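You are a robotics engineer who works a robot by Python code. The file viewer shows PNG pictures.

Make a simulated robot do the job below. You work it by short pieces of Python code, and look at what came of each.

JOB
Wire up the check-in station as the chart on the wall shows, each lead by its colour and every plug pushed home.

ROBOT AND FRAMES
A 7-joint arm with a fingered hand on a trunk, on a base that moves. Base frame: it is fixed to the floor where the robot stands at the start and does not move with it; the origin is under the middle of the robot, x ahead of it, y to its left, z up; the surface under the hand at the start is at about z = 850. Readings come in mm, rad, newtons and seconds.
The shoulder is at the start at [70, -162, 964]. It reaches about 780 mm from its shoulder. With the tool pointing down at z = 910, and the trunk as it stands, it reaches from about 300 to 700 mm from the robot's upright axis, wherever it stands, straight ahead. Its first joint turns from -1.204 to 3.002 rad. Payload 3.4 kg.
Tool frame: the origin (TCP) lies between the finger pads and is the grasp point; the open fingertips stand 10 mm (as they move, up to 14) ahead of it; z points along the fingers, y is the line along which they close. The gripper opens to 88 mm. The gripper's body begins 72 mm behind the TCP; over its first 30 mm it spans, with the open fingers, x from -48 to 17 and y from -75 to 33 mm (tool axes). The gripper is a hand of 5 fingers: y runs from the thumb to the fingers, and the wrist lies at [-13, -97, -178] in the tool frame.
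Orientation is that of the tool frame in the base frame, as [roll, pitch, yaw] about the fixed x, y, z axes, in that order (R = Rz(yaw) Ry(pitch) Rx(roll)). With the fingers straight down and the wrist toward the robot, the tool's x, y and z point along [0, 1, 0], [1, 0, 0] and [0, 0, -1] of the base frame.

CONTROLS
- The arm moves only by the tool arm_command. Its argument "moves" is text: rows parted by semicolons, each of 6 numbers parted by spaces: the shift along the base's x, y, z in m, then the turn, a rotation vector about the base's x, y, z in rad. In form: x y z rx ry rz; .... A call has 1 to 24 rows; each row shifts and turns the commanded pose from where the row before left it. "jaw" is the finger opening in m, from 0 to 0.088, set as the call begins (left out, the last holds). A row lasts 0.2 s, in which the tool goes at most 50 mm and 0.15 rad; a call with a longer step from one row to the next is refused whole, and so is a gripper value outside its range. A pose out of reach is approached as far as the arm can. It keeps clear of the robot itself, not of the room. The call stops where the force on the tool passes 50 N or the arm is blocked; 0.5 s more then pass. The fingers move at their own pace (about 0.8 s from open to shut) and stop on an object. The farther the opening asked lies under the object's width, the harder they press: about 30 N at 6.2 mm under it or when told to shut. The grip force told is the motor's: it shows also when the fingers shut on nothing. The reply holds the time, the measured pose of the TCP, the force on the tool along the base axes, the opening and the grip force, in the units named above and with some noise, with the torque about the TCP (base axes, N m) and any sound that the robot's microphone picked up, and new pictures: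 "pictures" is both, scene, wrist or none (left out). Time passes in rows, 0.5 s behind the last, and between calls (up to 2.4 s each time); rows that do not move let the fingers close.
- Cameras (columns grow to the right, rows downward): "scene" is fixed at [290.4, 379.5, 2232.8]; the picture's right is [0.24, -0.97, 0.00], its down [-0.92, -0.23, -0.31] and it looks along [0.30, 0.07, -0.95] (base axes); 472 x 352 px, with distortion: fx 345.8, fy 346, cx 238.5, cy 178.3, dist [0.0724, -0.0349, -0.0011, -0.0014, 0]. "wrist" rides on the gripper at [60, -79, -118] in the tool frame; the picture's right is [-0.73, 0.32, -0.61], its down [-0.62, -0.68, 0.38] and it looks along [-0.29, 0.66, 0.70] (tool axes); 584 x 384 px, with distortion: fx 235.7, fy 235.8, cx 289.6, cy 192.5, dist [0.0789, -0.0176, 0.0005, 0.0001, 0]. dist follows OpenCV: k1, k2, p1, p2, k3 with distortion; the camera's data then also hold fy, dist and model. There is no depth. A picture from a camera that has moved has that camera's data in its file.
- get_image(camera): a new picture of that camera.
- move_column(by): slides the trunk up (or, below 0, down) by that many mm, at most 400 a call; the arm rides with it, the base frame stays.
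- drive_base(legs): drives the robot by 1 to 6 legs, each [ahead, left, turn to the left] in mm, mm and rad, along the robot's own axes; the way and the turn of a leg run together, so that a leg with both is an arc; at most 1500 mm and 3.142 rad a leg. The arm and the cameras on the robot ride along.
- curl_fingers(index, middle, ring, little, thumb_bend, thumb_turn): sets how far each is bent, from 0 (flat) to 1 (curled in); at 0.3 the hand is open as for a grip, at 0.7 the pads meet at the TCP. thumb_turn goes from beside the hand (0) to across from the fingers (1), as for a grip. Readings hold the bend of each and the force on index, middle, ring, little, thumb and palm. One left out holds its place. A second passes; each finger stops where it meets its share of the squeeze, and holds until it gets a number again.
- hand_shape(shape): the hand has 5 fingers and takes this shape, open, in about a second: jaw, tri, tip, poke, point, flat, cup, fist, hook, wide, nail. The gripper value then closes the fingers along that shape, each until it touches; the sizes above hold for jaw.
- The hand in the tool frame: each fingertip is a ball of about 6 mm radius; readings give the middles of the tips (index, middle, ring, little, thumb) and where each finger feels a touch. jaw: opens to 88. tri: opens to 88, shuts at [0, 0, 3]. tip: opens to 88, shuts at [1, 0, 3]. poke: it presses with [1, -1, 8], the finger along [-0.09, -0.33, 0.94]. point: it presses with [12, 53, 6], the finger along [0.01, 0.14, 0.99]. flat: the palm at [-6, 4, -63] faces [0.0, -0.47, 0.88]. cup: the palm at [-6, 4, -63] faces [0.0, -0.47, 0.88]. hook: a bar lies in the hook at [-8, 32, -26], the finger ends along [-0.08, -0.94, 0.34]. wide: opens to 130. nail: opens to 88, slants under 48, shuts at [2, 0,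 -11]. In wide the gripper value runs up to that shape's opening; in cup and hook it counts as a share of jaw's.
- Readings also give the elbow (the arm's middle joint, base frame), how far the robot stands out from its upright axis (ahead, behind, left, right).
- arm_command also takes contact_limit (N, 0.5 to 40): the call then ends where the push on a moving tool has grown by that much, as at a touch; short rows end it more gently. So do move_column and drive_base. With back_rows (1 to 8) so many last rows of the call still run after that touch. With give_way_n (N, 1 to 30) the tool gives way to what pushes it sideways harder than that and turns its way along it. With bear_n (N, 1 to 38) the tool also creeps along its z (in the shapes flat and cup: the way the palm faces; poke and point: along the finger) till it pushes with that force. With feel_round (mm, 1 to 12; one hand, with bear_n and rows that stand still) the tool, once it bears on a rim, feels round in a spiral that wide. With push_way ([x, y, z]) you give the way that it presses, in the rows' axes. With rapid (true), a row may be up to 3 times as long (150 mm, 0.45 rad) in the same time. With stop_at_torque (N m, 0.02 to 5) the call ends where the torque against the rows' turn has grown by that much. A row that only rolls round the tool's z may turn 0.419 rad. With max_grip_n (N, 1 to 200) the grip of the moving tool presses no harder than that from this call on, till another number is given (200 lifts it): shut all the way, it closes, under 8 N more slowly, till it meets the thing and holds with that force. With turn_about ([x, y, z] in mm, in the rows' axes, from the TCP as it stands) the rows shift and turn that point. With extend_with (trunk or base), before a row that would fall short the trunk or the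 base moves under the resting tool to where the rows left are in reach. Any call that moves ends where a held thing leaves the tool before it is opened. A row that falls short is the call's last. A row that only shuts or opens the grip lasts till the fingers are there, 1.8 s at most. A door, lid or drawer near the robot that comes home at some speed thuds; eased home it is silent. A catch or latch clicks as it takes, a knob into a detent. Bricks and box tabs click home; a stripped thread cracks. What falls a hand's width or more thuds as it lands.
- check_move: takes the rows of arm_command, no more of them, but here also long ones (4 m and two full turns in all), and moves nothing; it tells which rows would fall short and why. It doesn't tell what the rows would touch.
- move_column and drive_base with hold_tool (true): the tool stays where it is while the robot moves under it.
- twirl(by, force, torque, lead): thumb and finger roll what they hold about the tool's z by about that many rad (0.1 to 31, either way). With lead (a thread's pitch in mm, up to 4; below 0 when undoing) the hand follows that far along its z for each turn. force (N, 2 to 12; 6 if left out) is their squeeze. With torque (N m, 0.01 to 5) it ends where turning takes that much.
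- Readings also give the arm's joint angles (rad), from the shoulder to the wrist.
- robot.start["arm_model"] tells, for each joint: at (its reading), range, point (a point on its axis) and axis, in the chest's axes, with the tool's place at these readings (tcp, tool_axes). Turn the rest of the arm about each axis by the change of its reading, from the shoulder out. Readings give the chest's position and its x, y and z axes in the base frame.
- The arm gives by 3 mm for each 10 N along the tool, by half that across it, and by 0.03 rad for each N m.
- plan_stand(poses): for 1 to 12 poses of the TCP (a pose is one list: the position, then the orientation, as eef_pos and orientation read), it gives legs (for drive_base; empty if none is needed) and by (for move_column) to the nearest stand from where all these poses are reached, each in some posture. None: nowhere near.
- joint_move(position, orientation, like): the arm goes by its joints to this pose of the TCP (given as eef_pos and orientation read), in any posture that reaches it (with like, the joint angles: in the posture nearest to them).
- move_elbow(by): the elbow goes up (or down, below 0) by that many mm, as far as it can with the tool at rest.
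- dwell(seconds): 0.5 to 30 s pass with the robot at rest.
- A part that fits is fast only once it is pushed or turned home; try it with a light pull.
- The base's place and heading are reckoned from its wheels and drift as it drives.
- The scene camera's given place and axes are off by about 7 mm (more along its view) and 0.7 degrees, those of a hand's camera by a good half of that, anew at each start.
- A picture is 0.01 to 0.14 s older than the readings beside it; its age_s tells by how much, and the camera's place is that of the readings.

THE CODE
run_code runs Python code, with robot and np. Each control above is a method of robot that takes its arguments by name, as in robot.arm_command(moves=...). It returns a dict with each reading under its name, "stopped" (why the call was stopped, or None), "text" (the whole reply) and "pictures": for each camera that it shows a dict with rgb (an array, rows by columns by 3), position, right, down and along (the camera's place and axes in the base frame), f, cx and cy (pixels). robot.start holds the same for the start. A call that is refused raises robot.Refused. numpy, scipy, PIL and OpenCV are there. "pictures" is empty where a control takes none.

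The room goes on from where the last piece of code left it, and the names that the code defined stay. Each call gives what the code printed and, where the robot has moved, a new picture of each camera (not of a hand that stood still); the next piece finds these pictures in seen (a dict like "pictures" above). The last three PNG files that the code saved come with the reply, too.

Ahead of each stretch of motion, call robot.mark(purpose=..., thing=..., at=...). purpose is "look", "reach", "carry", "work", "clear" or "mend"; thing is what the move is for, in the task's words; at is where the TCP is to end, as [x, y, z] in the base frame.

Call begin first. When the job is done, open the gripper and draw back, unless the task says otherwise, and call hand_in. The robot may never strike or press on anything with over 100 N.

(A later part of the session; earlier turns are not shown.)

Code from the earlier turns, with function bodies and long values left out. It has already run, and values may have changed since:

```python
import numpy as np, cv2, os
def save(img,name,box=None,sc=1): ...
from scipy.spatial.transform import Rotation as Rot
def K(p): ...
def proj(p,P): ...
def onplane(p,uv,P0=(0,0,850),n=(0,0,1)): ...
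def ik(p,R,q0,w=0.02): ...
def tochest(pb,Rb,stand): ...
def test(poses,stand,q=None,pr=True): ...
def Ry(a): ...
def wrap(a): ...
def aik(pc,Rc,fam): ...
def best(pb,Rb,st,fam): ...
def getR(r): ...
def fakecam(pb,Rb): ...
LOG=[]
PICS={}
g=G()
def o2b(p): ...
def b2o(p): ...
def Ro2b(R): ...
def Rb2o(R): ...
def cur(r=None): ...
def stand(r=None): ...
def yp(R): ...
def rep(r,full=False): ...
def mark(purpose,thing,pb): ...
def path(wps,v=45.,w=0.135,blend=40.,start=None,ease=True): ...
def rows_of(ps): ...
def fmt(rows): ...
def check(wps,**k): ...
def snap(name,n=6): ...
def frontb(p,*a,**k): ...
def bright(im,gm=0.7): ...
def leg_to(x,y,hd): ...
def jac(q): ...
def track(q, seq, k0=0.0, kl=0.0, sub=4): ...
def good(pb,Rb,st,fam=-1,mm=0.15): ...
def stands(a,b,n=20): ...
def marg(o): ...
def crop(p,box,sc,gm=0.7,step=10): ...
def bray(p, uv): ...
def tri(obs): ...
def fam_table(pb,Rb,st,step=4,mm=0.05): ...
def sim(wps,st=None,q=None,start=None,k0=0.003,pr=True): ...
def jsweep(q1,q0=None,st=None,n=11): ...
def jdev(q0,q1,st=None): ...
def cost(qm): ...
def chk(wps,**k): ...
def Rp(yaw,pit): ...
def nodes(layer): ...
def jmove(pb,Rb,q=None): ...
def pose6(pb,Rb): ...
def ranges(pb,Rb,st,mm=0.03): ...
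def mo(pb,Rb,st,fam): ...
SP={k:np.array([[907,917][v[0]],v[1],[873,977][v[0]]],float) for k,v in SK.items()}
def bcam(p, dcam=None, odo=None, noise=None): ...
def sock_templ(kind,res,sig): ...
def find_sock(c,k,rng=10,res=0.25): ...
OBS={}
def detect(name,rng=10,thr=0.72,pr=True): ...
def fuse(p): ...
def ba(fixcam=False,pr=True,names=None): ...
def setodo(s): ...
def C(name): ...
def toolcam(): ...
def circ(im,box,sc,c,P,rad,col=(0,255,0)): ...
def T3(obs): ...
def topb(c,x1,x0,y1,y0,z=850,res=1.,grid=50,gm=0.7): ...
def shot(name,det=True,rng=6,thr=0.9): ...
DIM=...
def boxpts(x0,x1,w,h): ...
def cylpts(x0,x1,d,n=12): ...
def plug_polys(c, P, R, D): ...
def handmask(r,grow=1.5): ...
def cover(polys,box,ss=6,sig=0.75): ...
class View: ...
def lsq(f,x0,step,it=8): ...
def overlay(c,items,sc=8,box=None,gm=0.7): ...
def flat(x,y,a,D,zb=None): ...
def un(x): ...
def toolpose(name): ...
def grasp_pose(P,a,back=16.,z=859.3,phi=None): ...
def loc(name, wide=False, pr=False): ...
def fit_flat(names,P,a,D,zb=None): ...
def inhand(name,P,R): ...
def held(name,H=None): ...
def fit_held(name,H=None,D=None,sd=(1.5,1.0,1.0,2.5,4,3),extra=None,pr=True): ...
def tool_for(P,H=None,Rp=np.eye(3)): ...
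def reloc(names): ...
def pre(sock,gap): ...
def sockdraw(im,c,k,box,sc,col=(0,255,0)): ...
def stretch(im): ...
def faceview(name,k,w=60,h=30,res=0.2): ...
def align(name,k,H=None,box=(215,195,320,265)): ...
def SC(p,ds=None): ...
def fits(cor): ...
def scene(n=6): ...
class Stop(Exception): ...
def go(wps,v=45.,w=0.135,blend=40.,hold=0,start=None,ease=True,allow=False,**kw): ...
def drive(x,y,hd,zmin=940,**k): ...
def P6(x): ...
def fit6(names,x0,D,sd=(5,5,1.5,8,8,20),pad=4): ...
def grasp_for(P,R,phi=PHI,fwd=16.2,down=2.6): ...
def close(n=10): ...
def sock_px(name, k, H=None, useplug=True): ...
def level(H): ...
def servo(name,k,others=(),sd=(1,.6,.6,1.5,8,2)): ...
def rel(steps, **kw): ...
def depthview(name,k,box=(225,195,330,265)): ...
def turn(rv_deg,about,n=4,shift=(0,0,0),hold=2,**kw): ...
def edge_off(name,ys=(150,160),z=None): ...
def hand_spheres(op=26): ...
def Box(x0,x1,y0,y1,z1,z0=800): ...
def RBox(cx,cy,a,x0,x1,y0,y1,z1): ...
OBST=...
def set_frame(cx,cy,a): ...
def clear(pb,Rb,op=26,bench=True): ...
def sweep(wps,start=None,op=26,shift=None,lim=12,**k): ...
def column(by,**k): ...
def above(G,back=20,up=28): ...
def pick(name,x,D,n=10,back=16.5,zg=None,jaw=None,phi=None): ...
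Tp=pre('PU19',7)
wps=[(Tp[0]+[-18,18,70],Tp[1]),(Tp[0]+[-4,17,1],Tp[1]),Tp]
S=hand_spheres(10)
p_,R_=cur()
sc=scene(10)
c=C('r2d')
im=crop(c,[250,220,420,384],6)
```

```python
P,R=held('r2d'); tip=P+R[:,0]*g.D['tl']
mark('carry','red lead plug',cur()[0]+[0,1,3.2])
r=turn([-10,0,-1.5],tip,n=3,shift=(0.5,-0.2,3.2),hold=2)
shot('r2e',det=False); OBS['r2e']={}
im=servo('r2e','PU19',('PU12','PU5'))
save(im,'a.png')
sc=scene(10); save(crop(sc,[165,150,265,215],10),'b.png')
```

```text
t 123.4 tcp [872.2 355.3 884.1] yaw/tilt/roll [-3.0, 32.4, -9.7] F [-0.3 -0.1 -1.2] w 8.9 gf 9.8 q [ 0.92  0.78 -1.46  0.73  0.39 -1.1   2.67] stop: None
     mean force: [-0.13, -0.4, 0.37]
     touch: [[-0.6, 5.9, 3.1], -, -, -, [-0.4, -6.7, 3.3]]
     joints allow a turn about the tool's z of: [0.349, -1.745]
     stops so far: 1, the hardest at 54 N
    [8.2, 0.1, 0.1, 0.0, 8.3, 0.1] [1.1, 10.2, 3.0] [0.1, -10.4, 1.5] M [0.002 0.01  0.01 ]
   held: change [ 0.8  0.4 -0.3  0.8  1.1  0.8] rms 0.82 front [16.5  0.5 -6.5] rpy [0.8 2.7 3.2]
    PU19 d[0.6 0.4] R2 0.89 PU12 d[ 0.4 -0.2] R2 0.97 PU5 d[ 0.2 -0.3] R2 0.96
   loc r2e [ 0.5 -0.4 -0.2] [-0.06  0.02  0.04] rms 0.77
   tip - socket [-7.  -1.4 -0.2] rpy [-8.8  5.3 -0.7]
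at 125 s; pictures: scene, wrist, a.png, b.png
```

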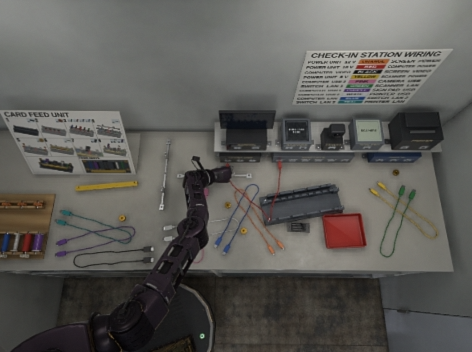

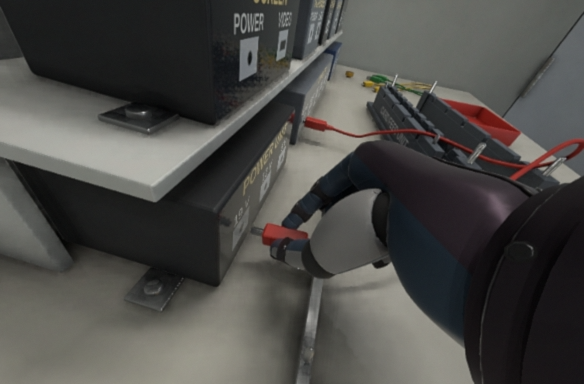

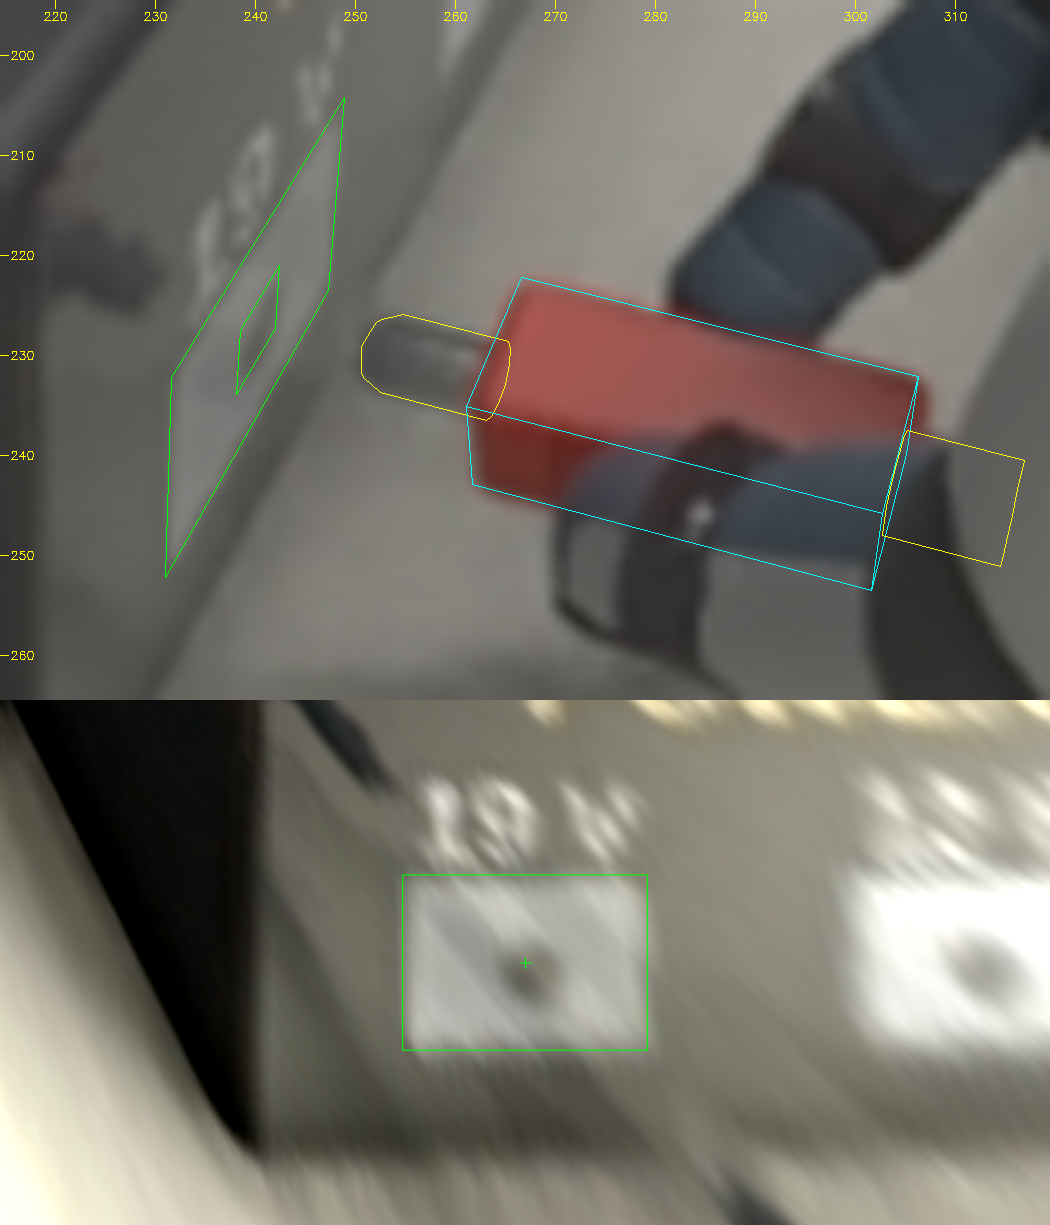

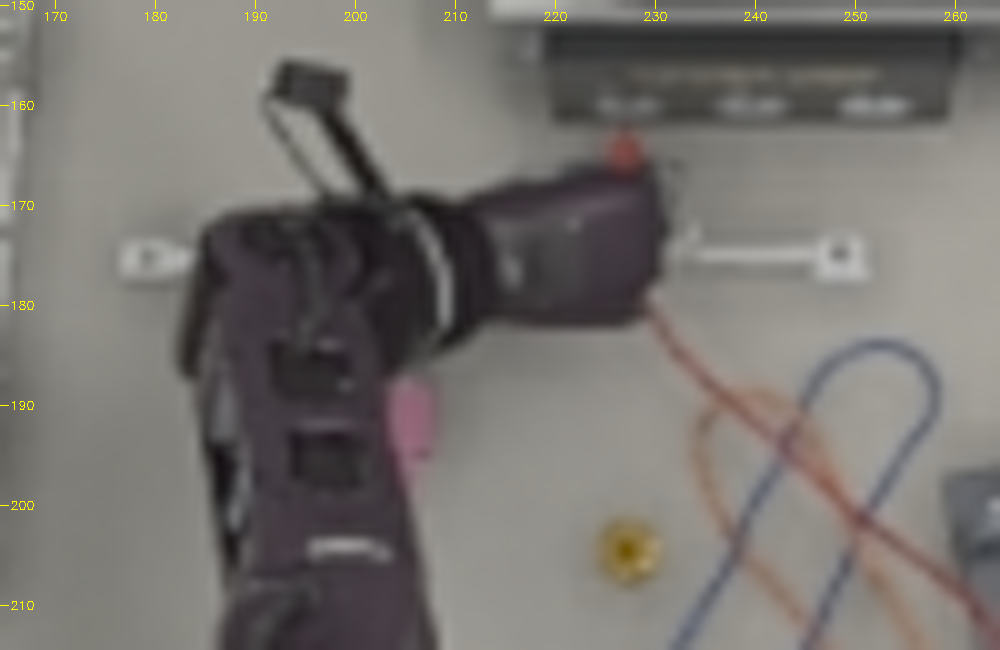

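```python
mark('work','red lead plug into POWER UNIT 19V',cur()[0]+[14,1,0])
r=rel([(2.5,1.0,0),(2.5,0,0)]+[(1.5,0,0)]*6,contact_limit=4)
shot('r2f',det=False); OBS['r2f']={}
save(depthview('r2f','PU19'),'a.png')
```

```text
t 127.2 tcp [881.6 356.6 884.9] yaw/tilt/roll [-3.1, 32.4, -9.7] F [-3.1  0.   0.7] w 9.6 gf 10.3 q [ 0.94  0.71 -1.44  0.57  0.4  -1.03  2.62] stop: stopped in row 8: the force on the tool changed by as much as was asked; the commanded pose now lies on the row's line, as far along as the tool got
     touch: [[-0.2, 6.3, 3.0], -, [-27.9, 14.4, -24.9], -, [-0.7, -5.0, 2.1]]
     joints allow a turn about the tool's z of: [0.175, -1.745]
     stops so far: 1, the hardest at 54 N
     stopped in row 8: the force on the tool changed by as much as was asked; the commanded pose now lies on the row's line, as far along as the tool got
    [9.4, 0.0, 0.8, 0.1, 8.6, 0.0] [1.1, 10.2, 3.0] [0.1, -10.4, 1.5]
   held: change [-0.2  0.4 -0.4  0.6  1.4  0.6] rms 0.86 front [15.4  0.4 -6.7] rpy [0.6 3.  3. ]
   front - socket [-8.5  0.2  1.9]
at 127 s; pictures: scene, wrist, a.png
```

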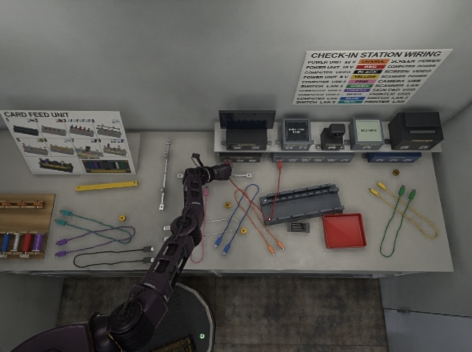

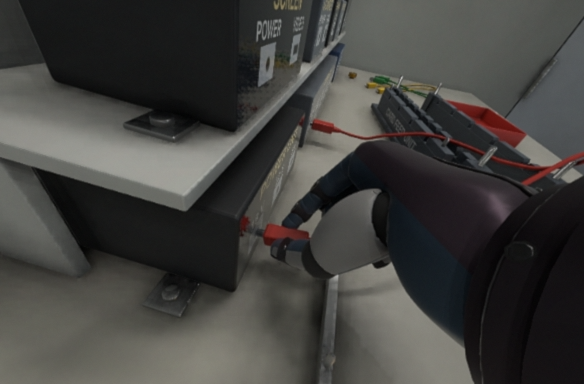

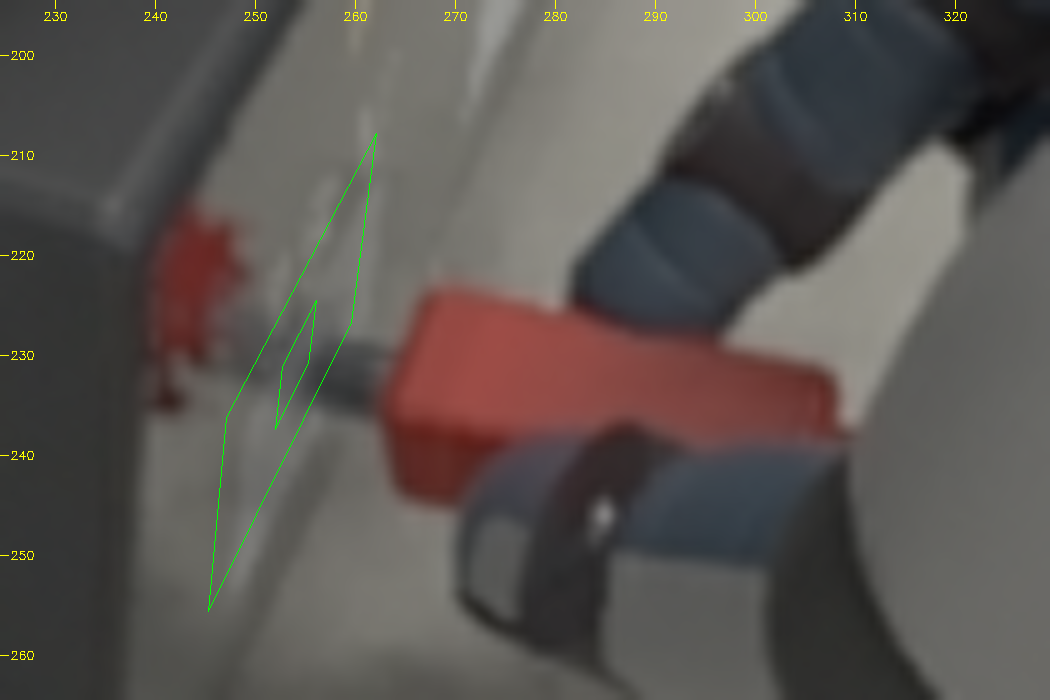

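```python
r=rel([(1,0,-0.2)]*3+[(1,0,0)]*7,contact_limit=11,max_grip_n=17,jaw=0.0)
shot('r2g',det=False); OBS['r2g']={}
save(depthview('r2g','PU19'),'a.png')
```

```text
t 129.5 tcp [883.9 354.4 885.4] yaw/tilt/roll [-3.3, 32.4, -9.9] F [-10.2   0.7   1.9] w 9.1 gf 16.7 q [ 0.95  0.66 -1.44  0.46  0.41 -0.98  2.58] stop: stopped in row 9: the force on the tool changed by as much as was asked; the commanded pose now lies on the row's line, as far along as the tool got
     touch: [[-0.1, 6.3, 3.2], -, [-27.8, 14.1, -25.1], -, [-0.7, -5.5, 2.2]]
     joints allow a turn about the tool's z of: [0.0, -1.745]
     stops so far: 1, the hardest at 54 N
     stopped in row 9: the force on the tool changed by as much as was asked; the commanded pose now lies on the row's line, as far along as the tool got
    [16.0, 0.0, 0.3, 0.0, 16.5, 0.0] [0.9, 9.2, 2.6] [-1.9, -9.5, 1.7]
   held: change [-2.3  0.3 -0.3 -0.2  2.7  4. ] rms 0.89 front [13.3  1.  -6.8] rpy [-0.1  4.3  6.4]
   front - socket [-7.8 -0.9  1.9]
at 129 s; pictures: scene, wrist, a.png
```

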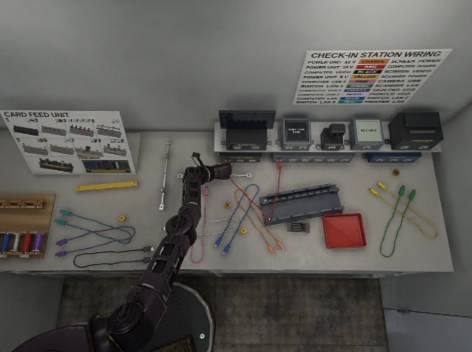

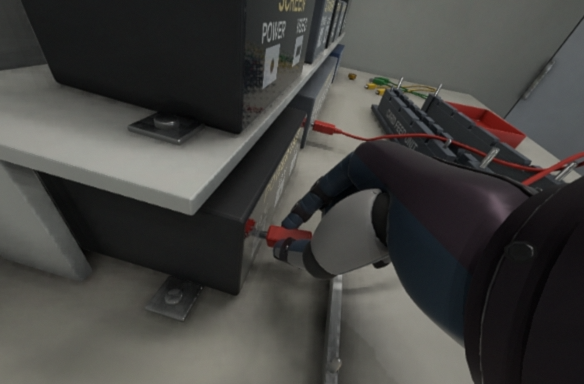

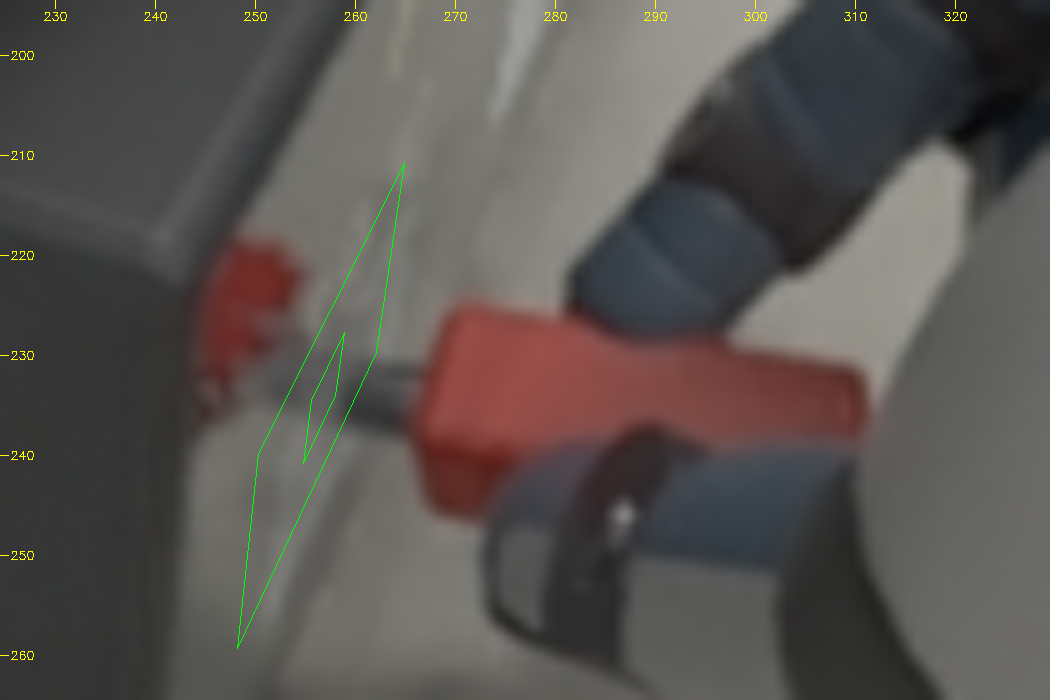

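```python
for l in LOG[-6:]: print(l['time_s'],np.round(l['chest position'],1),l.get('trunk travel'),np.round(l['joint angles'],2))
print(stand()); print(robot.start['arm_model'])
H=fit_held('r2g',g.H0,D=dict(g.D,tl=3),sd=(3,.8,.8,1.5,6,4)); P,R=held('r2g',H); print(P,Rot.from_matrix(R).as_euler('xyz',degrees=True))
print({k:(v[0],v[1]) for k,v in OBST.items()})
```

```text
112.8 [  77.5  260.4 1290.4] None [ 1.08  1.47 -1.38  1.58  0.63 -1.07  2.33]
115.6 [   4.3  722.4 1291.4] None [ 1.08  1.47 -1.38  1.57  0.63 -1.06  2.33]
119.5 [   5.6  719.1 1292.9] None [ 0.92  0.87 -1.41  0.8   0.52 -0.98  2.61]
123.4 [   5.8  719.  1292.9] None [ 0.92  0.78 -1.46  0.73  0.39 -1.1   2.67]
127.2 [   4.6  719.1 1292.1] None [ 0.94  0.71 -1.44  0.57  0.4  -1.03  2.62]
129.5 [   2.2  717.5 1292.9] None [ 0.95  0.66 -1.44  0.46  0.41 -0.98  2.58]
(np.float64(183.27309925045344), np.float64(699.2275144501498), np.float64(19.8140620492627), 1292.9)
{'at': [2.47366, 0.11362, -2.11063, 0.79447, 2.11499, -1.40988, 0.56531], 'range': [[-1.15192, 2.96706], [-0.40143, 2.56563], [-2.56563, 2.56563], [0.03491, 2.51327], [-2.86234, 2.86234], [-1.41372, 1.41372], [-3.00197, 3.00197]], 'point': [[69.2, -94.2, 0.1], [69.2, -160.8, 0.2], [126.1, -171.2, 72.6], [272.3, -171.3, 234.5], [339.2, -146.4, 286.5], [474.4, -52.5, 352.9], [507.5, -52.5, 309.0]], 'axis': [[0.0, -1.0, 0.0009], [0.7857, -0.0006, -0.6187], [0.6147, -0.1126, 0.7807], [-0.6379, 0.5111, 0.576], [0.7617, 0.529, 0.3741], [0.4274, -0.8442, 0.3236], [0.6027, -0.0007, -0.798]], 'slides': [False, False, False, False, False, False, False], 'tcp': [571.5, -40.1, 175.2], 'tool_axes': [[0.0001, 1.0, -0.0008], [1.0, -0.0001, 0.0011], [0.0011, -0.0008, -1.0]]}
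   held: change [-2.3  0.4 -0.2 -0.1  3.3  3.7] rms 0.89 front [13.3  1.  -6.9] rpy [0.  4.9 6.1]
[897.32793166 354.22922343 877.48047986] [-9.66838315  8.03829856  1.44747546]
{'PU': (array([972.5, 303.5, 858. ]), array([67.5, 81.5, 58. ])), 'comp': (array([972.5,   4. , 858. ]), array([ 67.5, 162. ,  58. ])), 'switch': (array([ 972.5, -329. ,  858. ]), array([67.5, 91. , 58. ])), 'shelf': (array([979.5, -42.5, 943.5]), array([ 70.5, 437.5,   5.5])), 'upper': (array([980.5, -41.5, 981. ]), array([ 59.5, 403.5,  32. ])), 'printer': (array([ 980.5, -370.5, 1005.5]), array([59.5, 74.5, 56.5])), 'camhead': (array([ 960.,  -55., 1050.]), array([25., 30., 40.])), 'monitor': (array([ 980.,  280., 1110.]), array([ 20., 105.,  90.])), 'wall': (array([1125.,  400., 1650.]), array([  75., 1100.,  850.])), 'rwall': (array([ 350. , -672.5, 1650. ]), array([850. , 127.5, 850. ])), 'tray': (array([ 617., -108.,  835.]), array([68., 78., 35.])), 'heatsink': (array([627.5,  70. , 838. ]), array([22.5, 45. , 38. ])), 'rail': (array([841., 418., 834.]), array([ 10., 160.,  34.])), 'rail2': (array([852.5, 620. , 832. ]), array([157.5,  12. ,  32. ])), 'board': (array([ 637.5, 1205. ,  852.5]), array([127.5, 155. ,  52.5])), 'sign': (array([945. , 967.5, 940. ]), array([ 95. , 232.5, 140. ])), 'f_rear': (array([764.20996889,  60.2047868 , 851.5       ]), array([ 15. , 160. ,  51.5])), 'f_front': (array([676.84514956,  43.22278621, 851.        ]), array([  6., 160.,  51.])), 'f_plate': (array([722.,  52., 830.]), array([ 57., 160.,  30.])), 'f_pinRR': (array([784.21506475, -84.63925395, 859.5       ]), array([ 4. ,  4. , 59.5])), 'f_pinRL': (array([728.4988381 , 201.99588362, 859.5       ]), array([ 4. ,  4. , 59.5])), 'f_pinFR': (array([706.66651725, -99.71316458, 859.5       ]), array([ 4.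 ,  4. , 59.5])), 'f_pinFL': (array([650.9502906 , 186.92197299, 859.5       ]), array([ 4. ,  4. , 59.5])), 'fork': (array([841. , 342.5, 844.5]), array([ 4. , 12. , 44.5]))}
at 129 s; pictures: none, as the robot has not moved
```

```python
r=rel([(-1.3,0,0),(-1.3,0,0)],max_grip_n=10,jaw=0.0)
p_,R_=cur()
r=turn([3,4,0],p_+[1.6,0,-3.5],n=4,shift=(0.3,0,-3.3),hold=3)
shot('r2h',det=False); OBS['r2h']={}
save(depthview('r2h','PU19'),'a.png')
H=fit_held('r2h',g.H,D=dict(g.D,tl=3),sd=(3,.8,1.5,1.5,12,4)); P,R=held('r2h',H); print(P-SP['PU19'],Rot.from_matrix(R).as_euler('xyz',degrees=True))
```

```text
t 130.4 tcp [883.7 355.7 884.9] yaw/tilt/roll [-3.2, 32.4, -9.9] F [-5.8  0.5  1.7] w 8.9 gf 10.2 q [ 0.95  0.69 -1.44  0.52  0.4  -1.02  2.6 ] stop: None
     touch: [[0.3, 6.8, 3.5], -, [-28.1, 14.9, -25.0], -, [1.6, -5.7, 1.9]]
     joints allow a turn about the tool's z of: [0.175, -1.745]
     stops so far: 1, the hardest at 54 N
    [9.7, 0.0, 0.9, 0.0, 9.5, 0.0] [1.2, 10.2, 2.8] [0.5, -9.3, 2.7]
t 132.0 tcp [884.4 356.9 882.7] yaw/tilt/roll [-2.5, 28.4, -7.2] F [-6.1  0.7  3.2] w 9.2 gf 9.8 q [ 0.97  0.65 -1.4   0.41  0.49 -0.96  2.44] stop: None
     mean force: [-6.28, -1.09, 4.01]
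     touch: [[0.7, 7.5, 2.5], -, [-27.2, 14.8, -25.3], -, [2.2, -4.7, 2.3]]
     joints allow a turn about the tool's z of: [0.0, -1.571]
     stops so far: 1, the hardest at 54 N
    [8.8, 0.0, 1.6, 0.1, 8.7, 0.0] [0.2, 9.7, 3.1] [2.4, -9.4, 1.6] M [-0.036  0.061  0.02 ]
   held: change [-0.8  0.  -0.2  1.7 -4.6 -2.6] rms 0.85 front [14.9 -0.8 -5. ] rpy [ 1.7 -3.  -0.2]
   front - socket [-6.7 -0.1  0. ]
   held: change [-1.5 -0.3 -0.   1.6 -9.  -1.6] rms 0.83 front [15.  -0.3 -4.3] rpy [ 2.3 -6.2  1.5]
[-6.47510072  0.4264678   0.68737065] [-4.77087829  0.34147397 -0.997595  ]
at 132 s; pictures: scene, wrist, a.png
```

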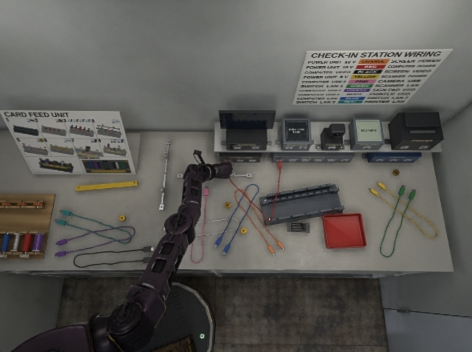

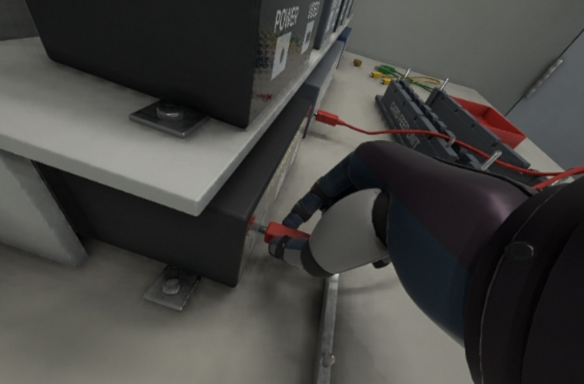

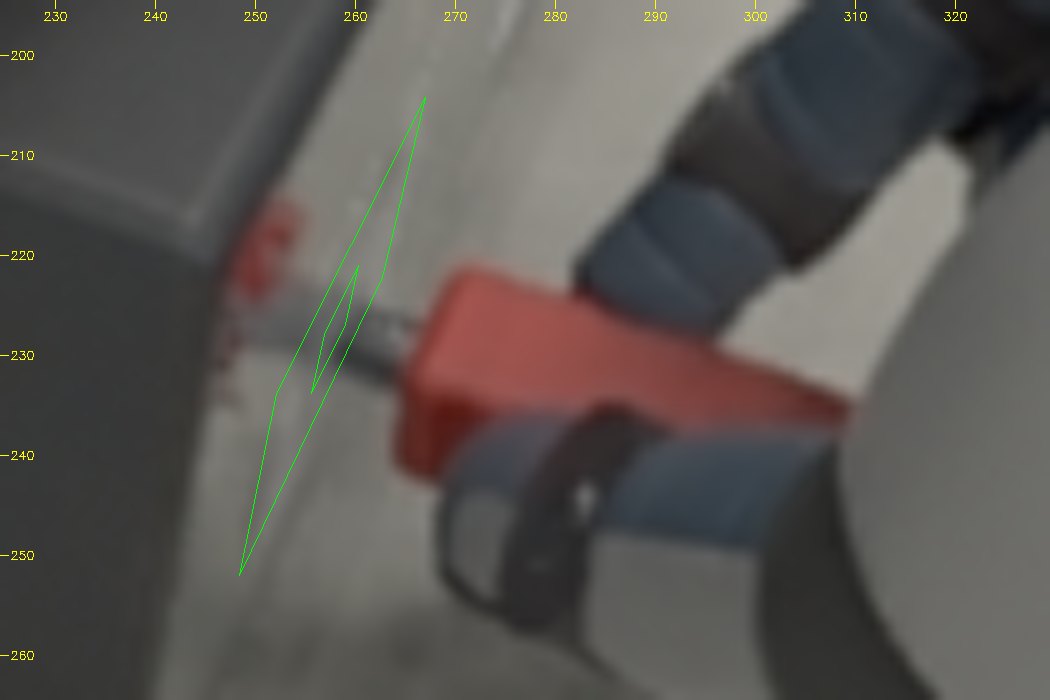

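```python
r=rel([(1,0,0.2)]*3+[(1,0,0)]*9,contact_limit=8,max_grip_n=17,jaw=0.0)
shot('r2i',det=False); OBS['r2i']={}
save(depthview('r2i','PU19'),'a.png')
H=fit_held('r2i',H,D=dict(g.D,tl=3),sd=(3,.8,1.5,1.5,12,4)); P,R=held('r2i',H); print(P-SP['PU19'],Rot.from_matrix(R).as_euler('xyz',degrees=True))
```

```text
t 135.9 tcp [889.2 355.6 884.2] yaw/tilt/roll [-2.5, 28.4, -7.2] F [-9.9 -0.1  1. ] w 8.9 gf 16.8 q [ 1.    0.6  -1.47  0.29  0.58 -0.9   2.4 ] stop: None
     touch: [[0.4, 6.7, 3.6], -, -, -, [-0.2, -5.3, 2.6]]
     out of reach, approached as far as the arm can: row 12 (row 12: the arm is stretched; short by 3.0 mm and 0.0 rad)
     joints allow a turn about the tool's z of: [0.0, -1.571]
     stops so far: 1, the hardest at 54 N
    [15.6, 0.1, 0.0, 0.0, 16.6, 0.0] [0.8, 9.9, 3.8] [0.2, -7.8, 2.6]
   held: change [-2.9 -0.  -0.1  0.7 -1.9  1.5] rms 0.94 front [12.8  0.  -5.5] rpy [ 0.7 -0.3  3.8]
   front - socket [-4.1 -1.   0.8]
   held: change [-2.   0.2 -1.   0.6 -0.5  0.4] rms 0.83 front [13.1 -0.1 -5.4] rpy [ 2.9 -6.7  1.9]
[-3.82341685 -1.06397168  0.9515213 ] [-4.1029938  -0.13124147 -0.68437107]
at 136 s; pictures: scene, wrist, a.png
```

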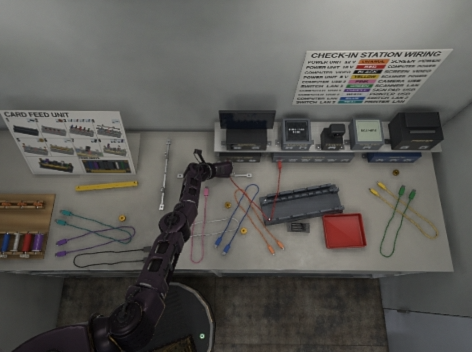

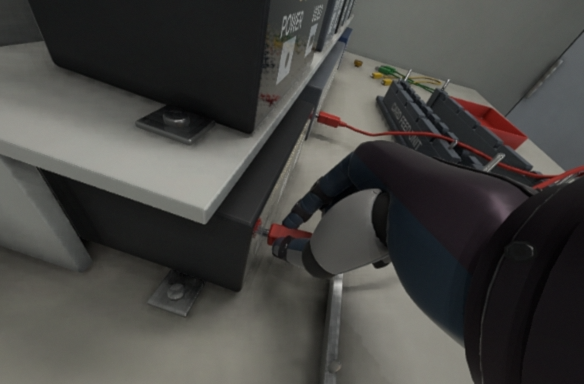

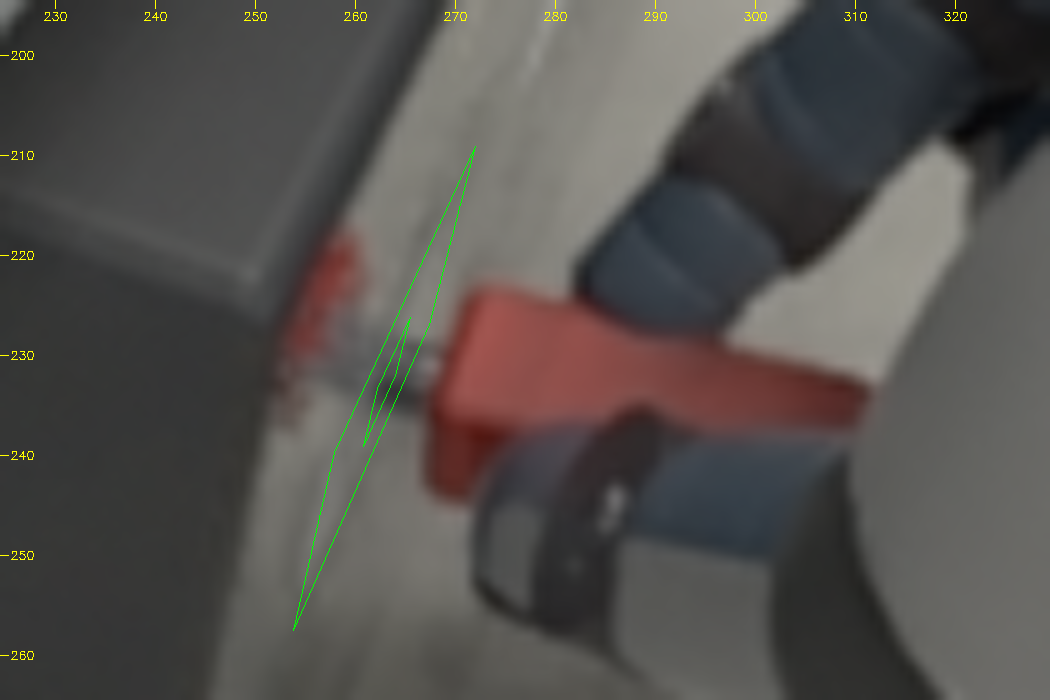

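```python
mark('work','red lead plug: light pull',cur()[0]+[-5,0,0])
r=rel([(-1.5,0,0)]*8,contact_limit=14)
shot('r2j',det=False); OBS['r2j']={}
save(depthview('r2j','PU19'),'a.png')
H=fit_held('r2j',H,D=dict(g.D,tl=3),sd=(3,.8,1.5,1.5,12,4)); P,R=held('r2j',H); print(P-SP['PU19'],Rot.from_matrix(R).as_euler('xyz',degrees=True))
```

```text
t 138.0 tcp [877.4 356.6 883.7] yaw/tilt/roll [-2.5, 28.5, -7.1] F [-1.   0.1 -1.1] w 8.1 gf 16.9 q [ 0.97  0.75 -1.48  0.62  0.52 -1.05  2.52] stop: None
     touch: [[0.9, 8.2, 2.6], -, -, -, [2.0, -4.9, 2.2]]
     joints allow a turn about the tool's z of: [0.175, -1.571]
     stops so far: 1, the hardest at 54 N
    [15.1, 0.0, 0.1, 0.1, 14.9, 0.0] [0.8, 9.9, 3.8] [4.0, -8.7, 2.5]
   held: change [-0.   0.2 -0.3  1.1 -3.4 -4.6] rms 0.80 front [15.7 -1.2 -5.4] rpy [ 1.  -1.8 -2.3]
   front - socket [-13.3  -1.    0.7]
   held: change [ 2.7 -0.4  0.4  0.7  2.2 -2.8] rms 0.77 front [15.8 -1.  -5.2] rpy [ 3.9 -4.4 -0.9]
[-13.15094102  -0.87657008   0.81982452] [-3.27228159  1.76435857 -3.51160717]
at 138 s; pictures: scene, wrist, a.png
```

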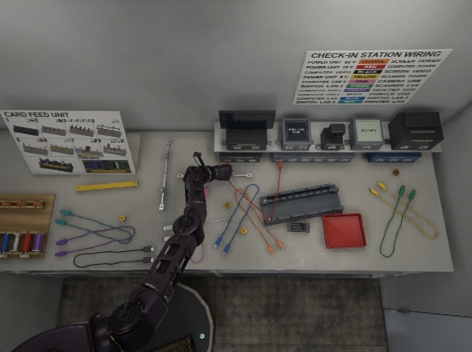

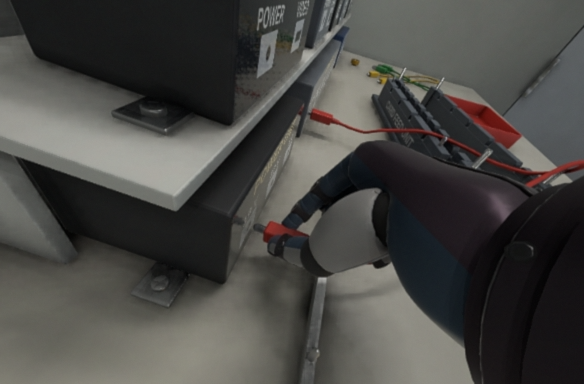

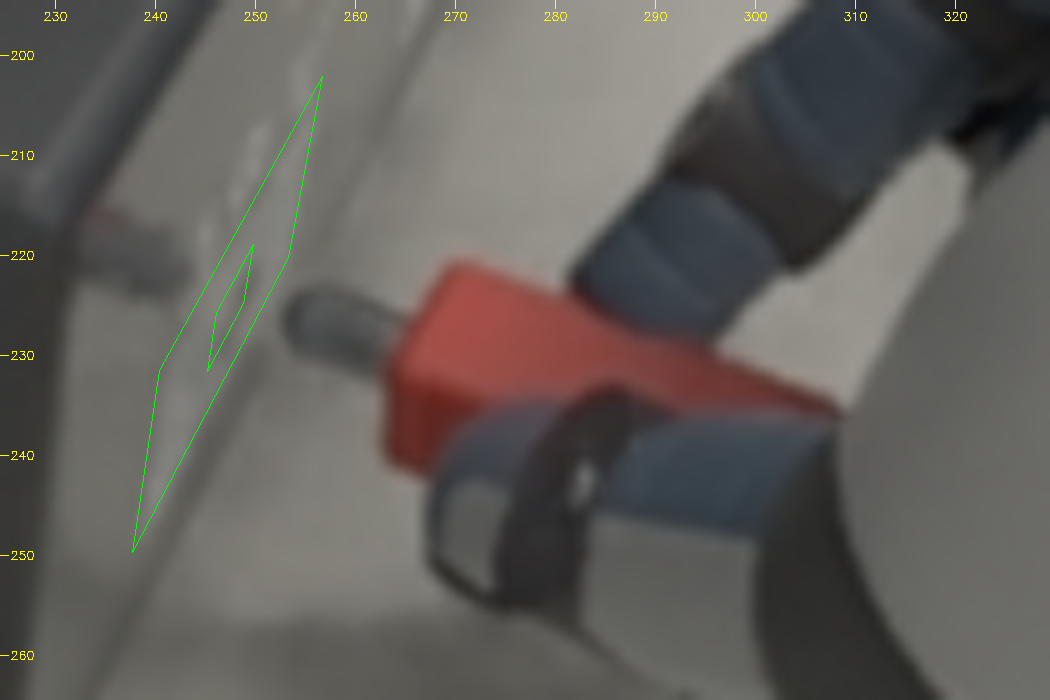

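```python
mark('mend','red lead plug: line up again',cur()[0]+[-2,0,0])
r=rel([(-2,0,3)],max_grip_n=10,jaw=0.0)
column(-45,hold_tool=True); print(stand())
shot('r2k',det=False); OBS['r2k']={}
g.H0=level(H)
im=servo('r2k','PU19',('PU12','PU5'))
save(im,'a.png')
```

```text
t 139.4 tcp [875.9 357.  885.5] yaw/tilt/roll [-2.5, 28.5, -7.1] F [-0.5  0.6 -0.4] w 8.8 gf 10.0 q [ 0.97  0.78 -1.48  0.67  0.51 -1.07  2.54] stop: None
     touch: [[2.2, 5.2, 3.0], -, -, -, [0.4, -5.6, 2.7]]
     joints allow a turn about the tool's z of: [0.175, -1.571]
     stops so far: 1, the hardest at 54 N
    [9.3, 0.0, 0.1, 0.0, 9.2, 0.0] [2.0, 8.9, 2.3] [0.0, -9.3, 2.4]
t 140.8 tcp [874.2 356.  886.9] yaw/tilt/roll [-2.5, 28.5, -7.1] F [ 0.2 -1.3  0.1] w 8.9 gf 10.2 q [ 1.04  0.9  -1.48  0.91  0.52 -1.21  2.53] stop: None
     touch: [[2.4, 5.7, 3.9], -, -, -, [1.0, -6.9, 3.0]]
     stops so far: 1, the hardest at 54 N
(np.float64(183.27309925045344), np.float64(699.2275144501498), np.float64(19.8140620492627), 1249.0)
   held: change [-0.1  1.1 -0.7 -0.3  6.2  2.3] rms 0.95 front [15.9  0.7 -7.4] rpy [-0.5  1.8  1.4]
    PU19 d[1.8 0.7] R2 0.83 PU12 d[1.4 0. ] R2 0.96 PU5 d[ 1.2 -0.1] R2 0.96
   loc r2k [ 1.2 -0.3 -0.4] [-0.06  0.04  0.01] rms 0.71
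   tip - socket [-4.9 -0.4  0.1] rpy [-7.5  8.2 -1.9]
at 141 s; pictures: scene, wrist, a.png
```

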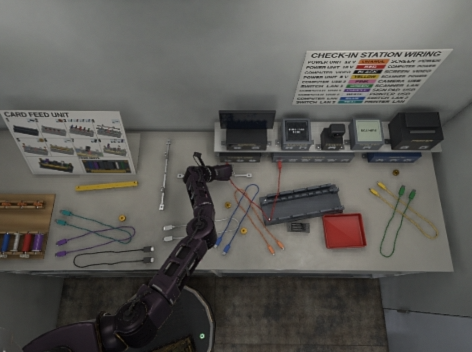

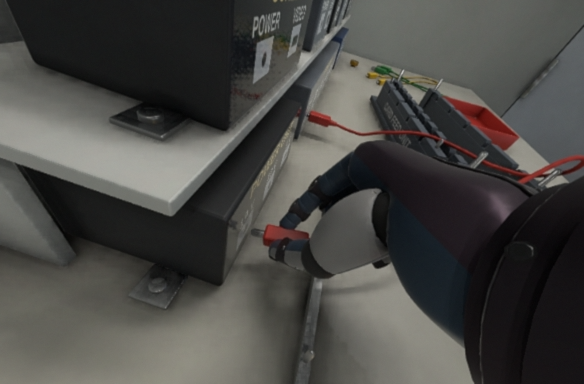

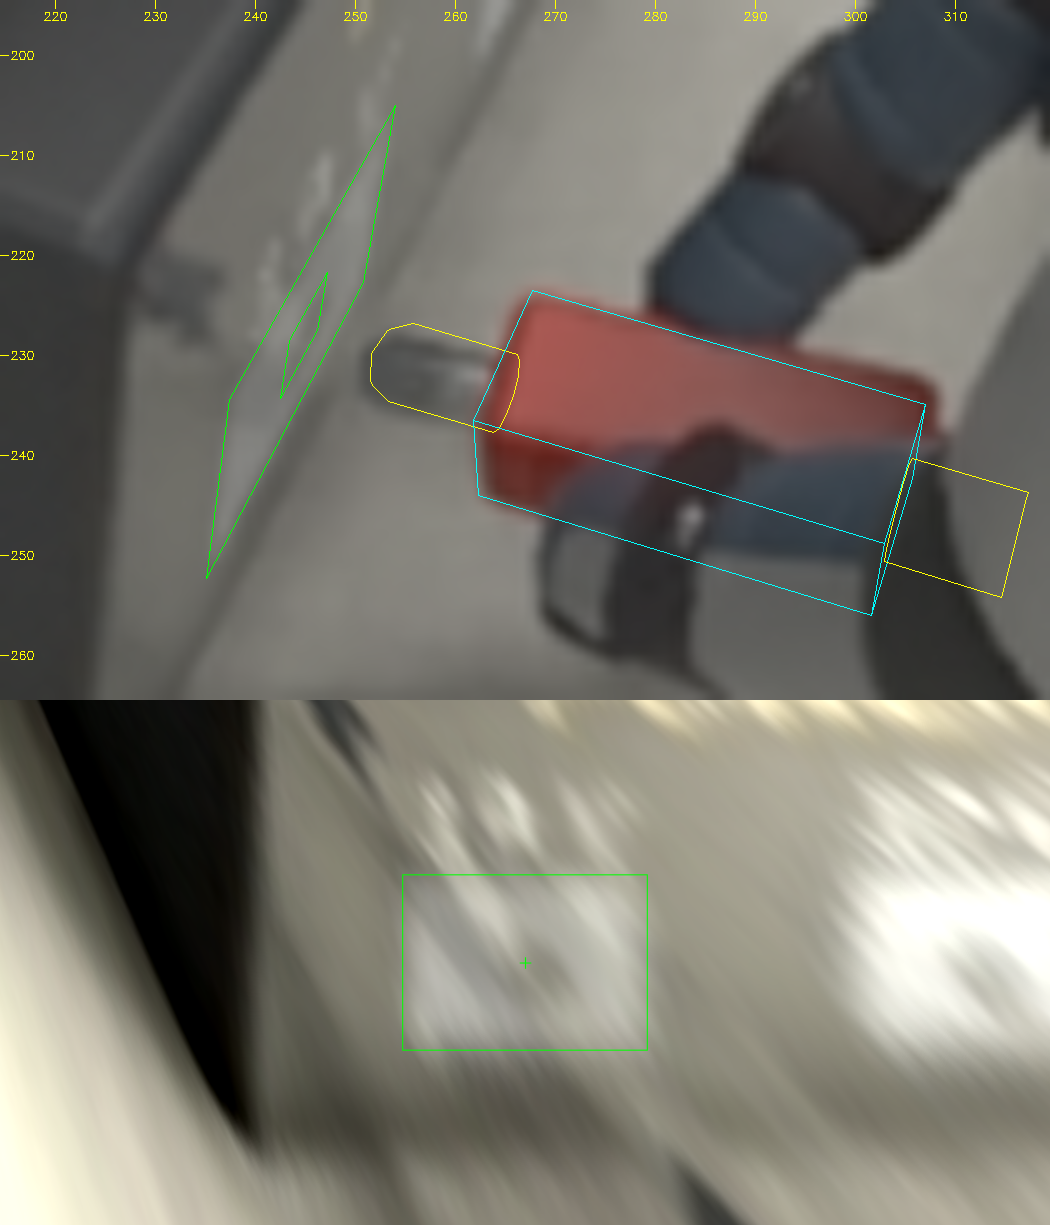

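```python
D=dict(DIM['p'],tl=3)
x0=np.r_[SP['cPOW']-[4,0,0],0,0,0]
ims=[]
for n in ['r2d','r2e','r2k']:
    x,e=fit6([n],x0,D,sd=(5,1.5,1.5,3,3,3),pad=3); print(n,(x-np.r_[SP['cPOW'],0,0,0]).round(1),round(e,2))
    c=C(n); uv=proj(c,[SP['cPOW']])[0].astype(int); box=[uv[0]-15,uv[1]-15,uv[0]+45,uv[1]+17]
    im=crop(c,box,14); sockdraw(im,c,'cPOW',box,14); ims.append(im)
print([k for k in PICS if k.startswith('m1')])
save(np.vstack(ims),'a.png')
sc=scene(10); save(crop(sc,[165,150,265,215],10),'b.png')
```

```text
r2d [-4.2  0.5  0.  -3.7 -0.4  0.1] 0.63
r2e [-3.8  0.3 -0.1 -3.4 -0.4 -0. ] 0.6
r2k [-4.  -0.1 -0.6 -4.3 -0.8 -0.5] 0.62
['m1', 'm10', 'm11', 'm12', 'm13', 'm14', 'm15', 'm16', 'm17', 'm18', 'm19']
at 143 s; pictures: a.png, b.png
```

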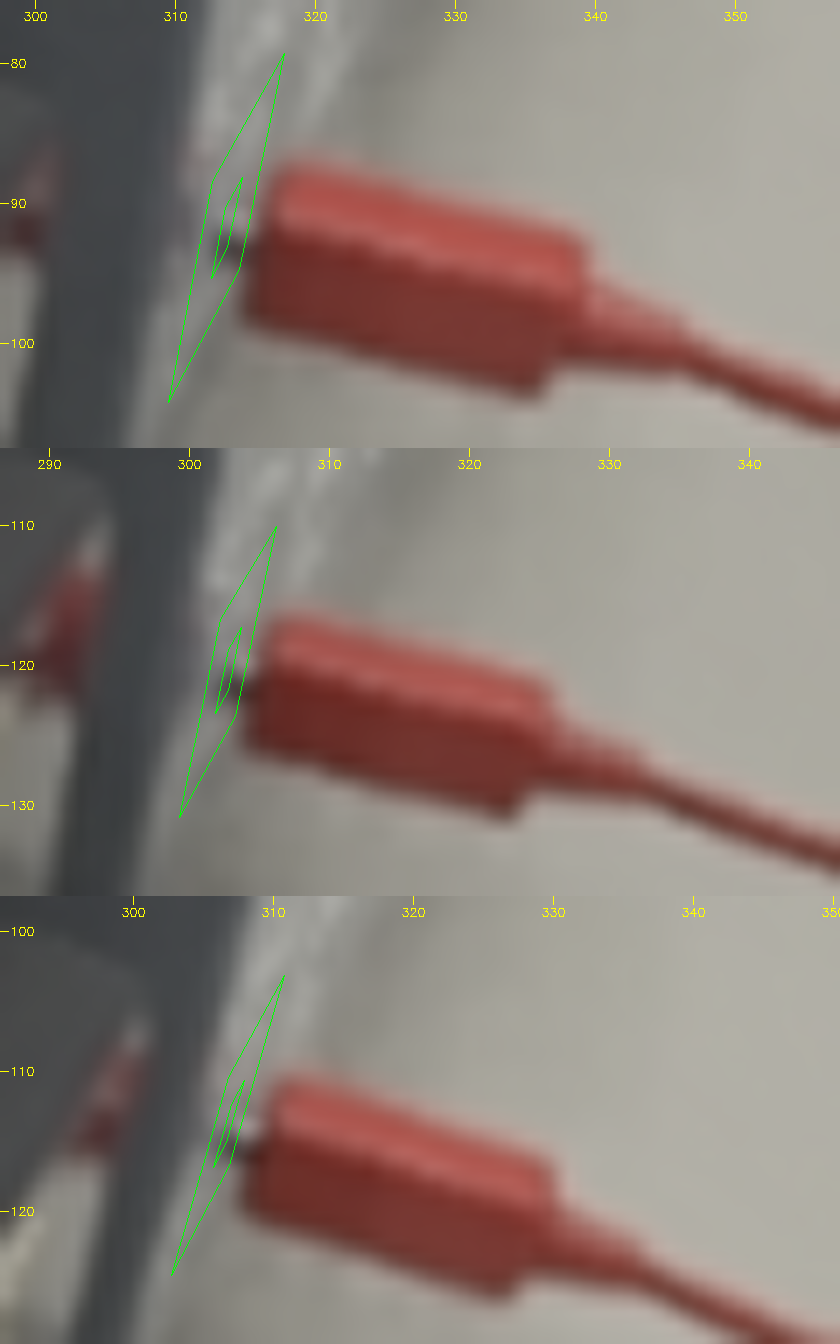

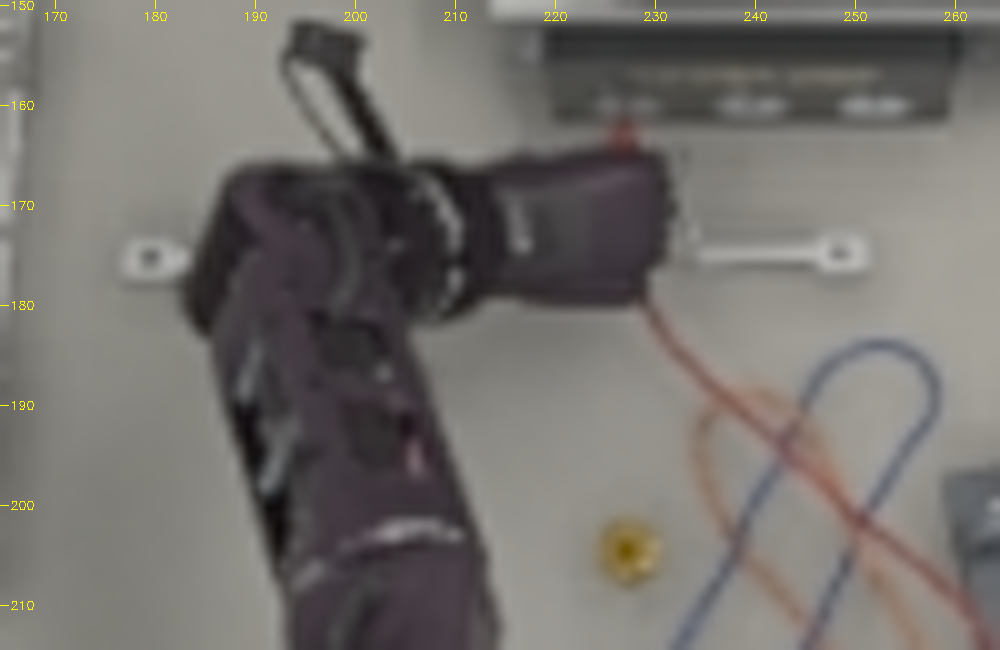

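```python
mark('work','red lead plug into POWER UNIT 19V',cur()[0]+[15,0,-3])
r=rel([(2.5,0.4,0),(2.5,0,0),(2,0,-0.3),(1.3,0,-1.2),(1.2,0,-1.3),(1,0,-1.1),(1,0,0),(1,0,0),(1,0,0)],contact_limit=6)
shot('r2l',det=False); OBS['r2l']={}; PICS['r2l']['nz']=PICS['r2k']['nz']*0.5
def st(name,k,H):
    H=fit_held(name,H,D=dict(g.D,tl=3),sd=(3,.8,1.5,1.5,12,4),pr=False); P,R=held(name,H); print('   front-socket',(P-SP[k]).round(1),'rpy',Rot.from_matrix(R).as_euler('xyz',degrees=True).round(1))
    box=(225,200,325,260); c=C(name); im=crop(c,box,9); sockdraw(im,c,k,box,9); return H,im
H,im=st('r2l','PU19',g.H); save(im,'a.png')
```

```text
t 145.9 tcp [885.  353.9 884.7] yaw/tilt/roll [-2.4, 28.5, -7.1] F [-4.3  0.2  1.2] w 8.1 gf 9.6 q [ 1.04  0.84 -1.47  0.78  0.53 -1.16  2.49] stop: stopped in row 9: the force on the tool changed by as much as was asked; the commanded pose now lies on the row's line, as far along as the tool got
     touch: [[0.9, 5.4, 3.0], -, -, -, [1.0, -6.2, 2.5]]
     joints allow a turn about the tool's z of: [0.349, -1.571]
     stops so far: 1, the hardest at 54 N
     stopped in row 9: the force on the tool changed by as much as was asked; the commanded pose now lies on the row's line, as far along as the tool got
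    [9.9, 0.0, 0.0, 0.0, 9.2, 0.0] [2.0, 8.9, 2.3] [0.9, -10.3, 1.6]
   front-socket [-5.9 -2.7  0.4] rpy [-7.1  1.  -4.8]
at 146 s; pictures: scene, wrist, a.png
```

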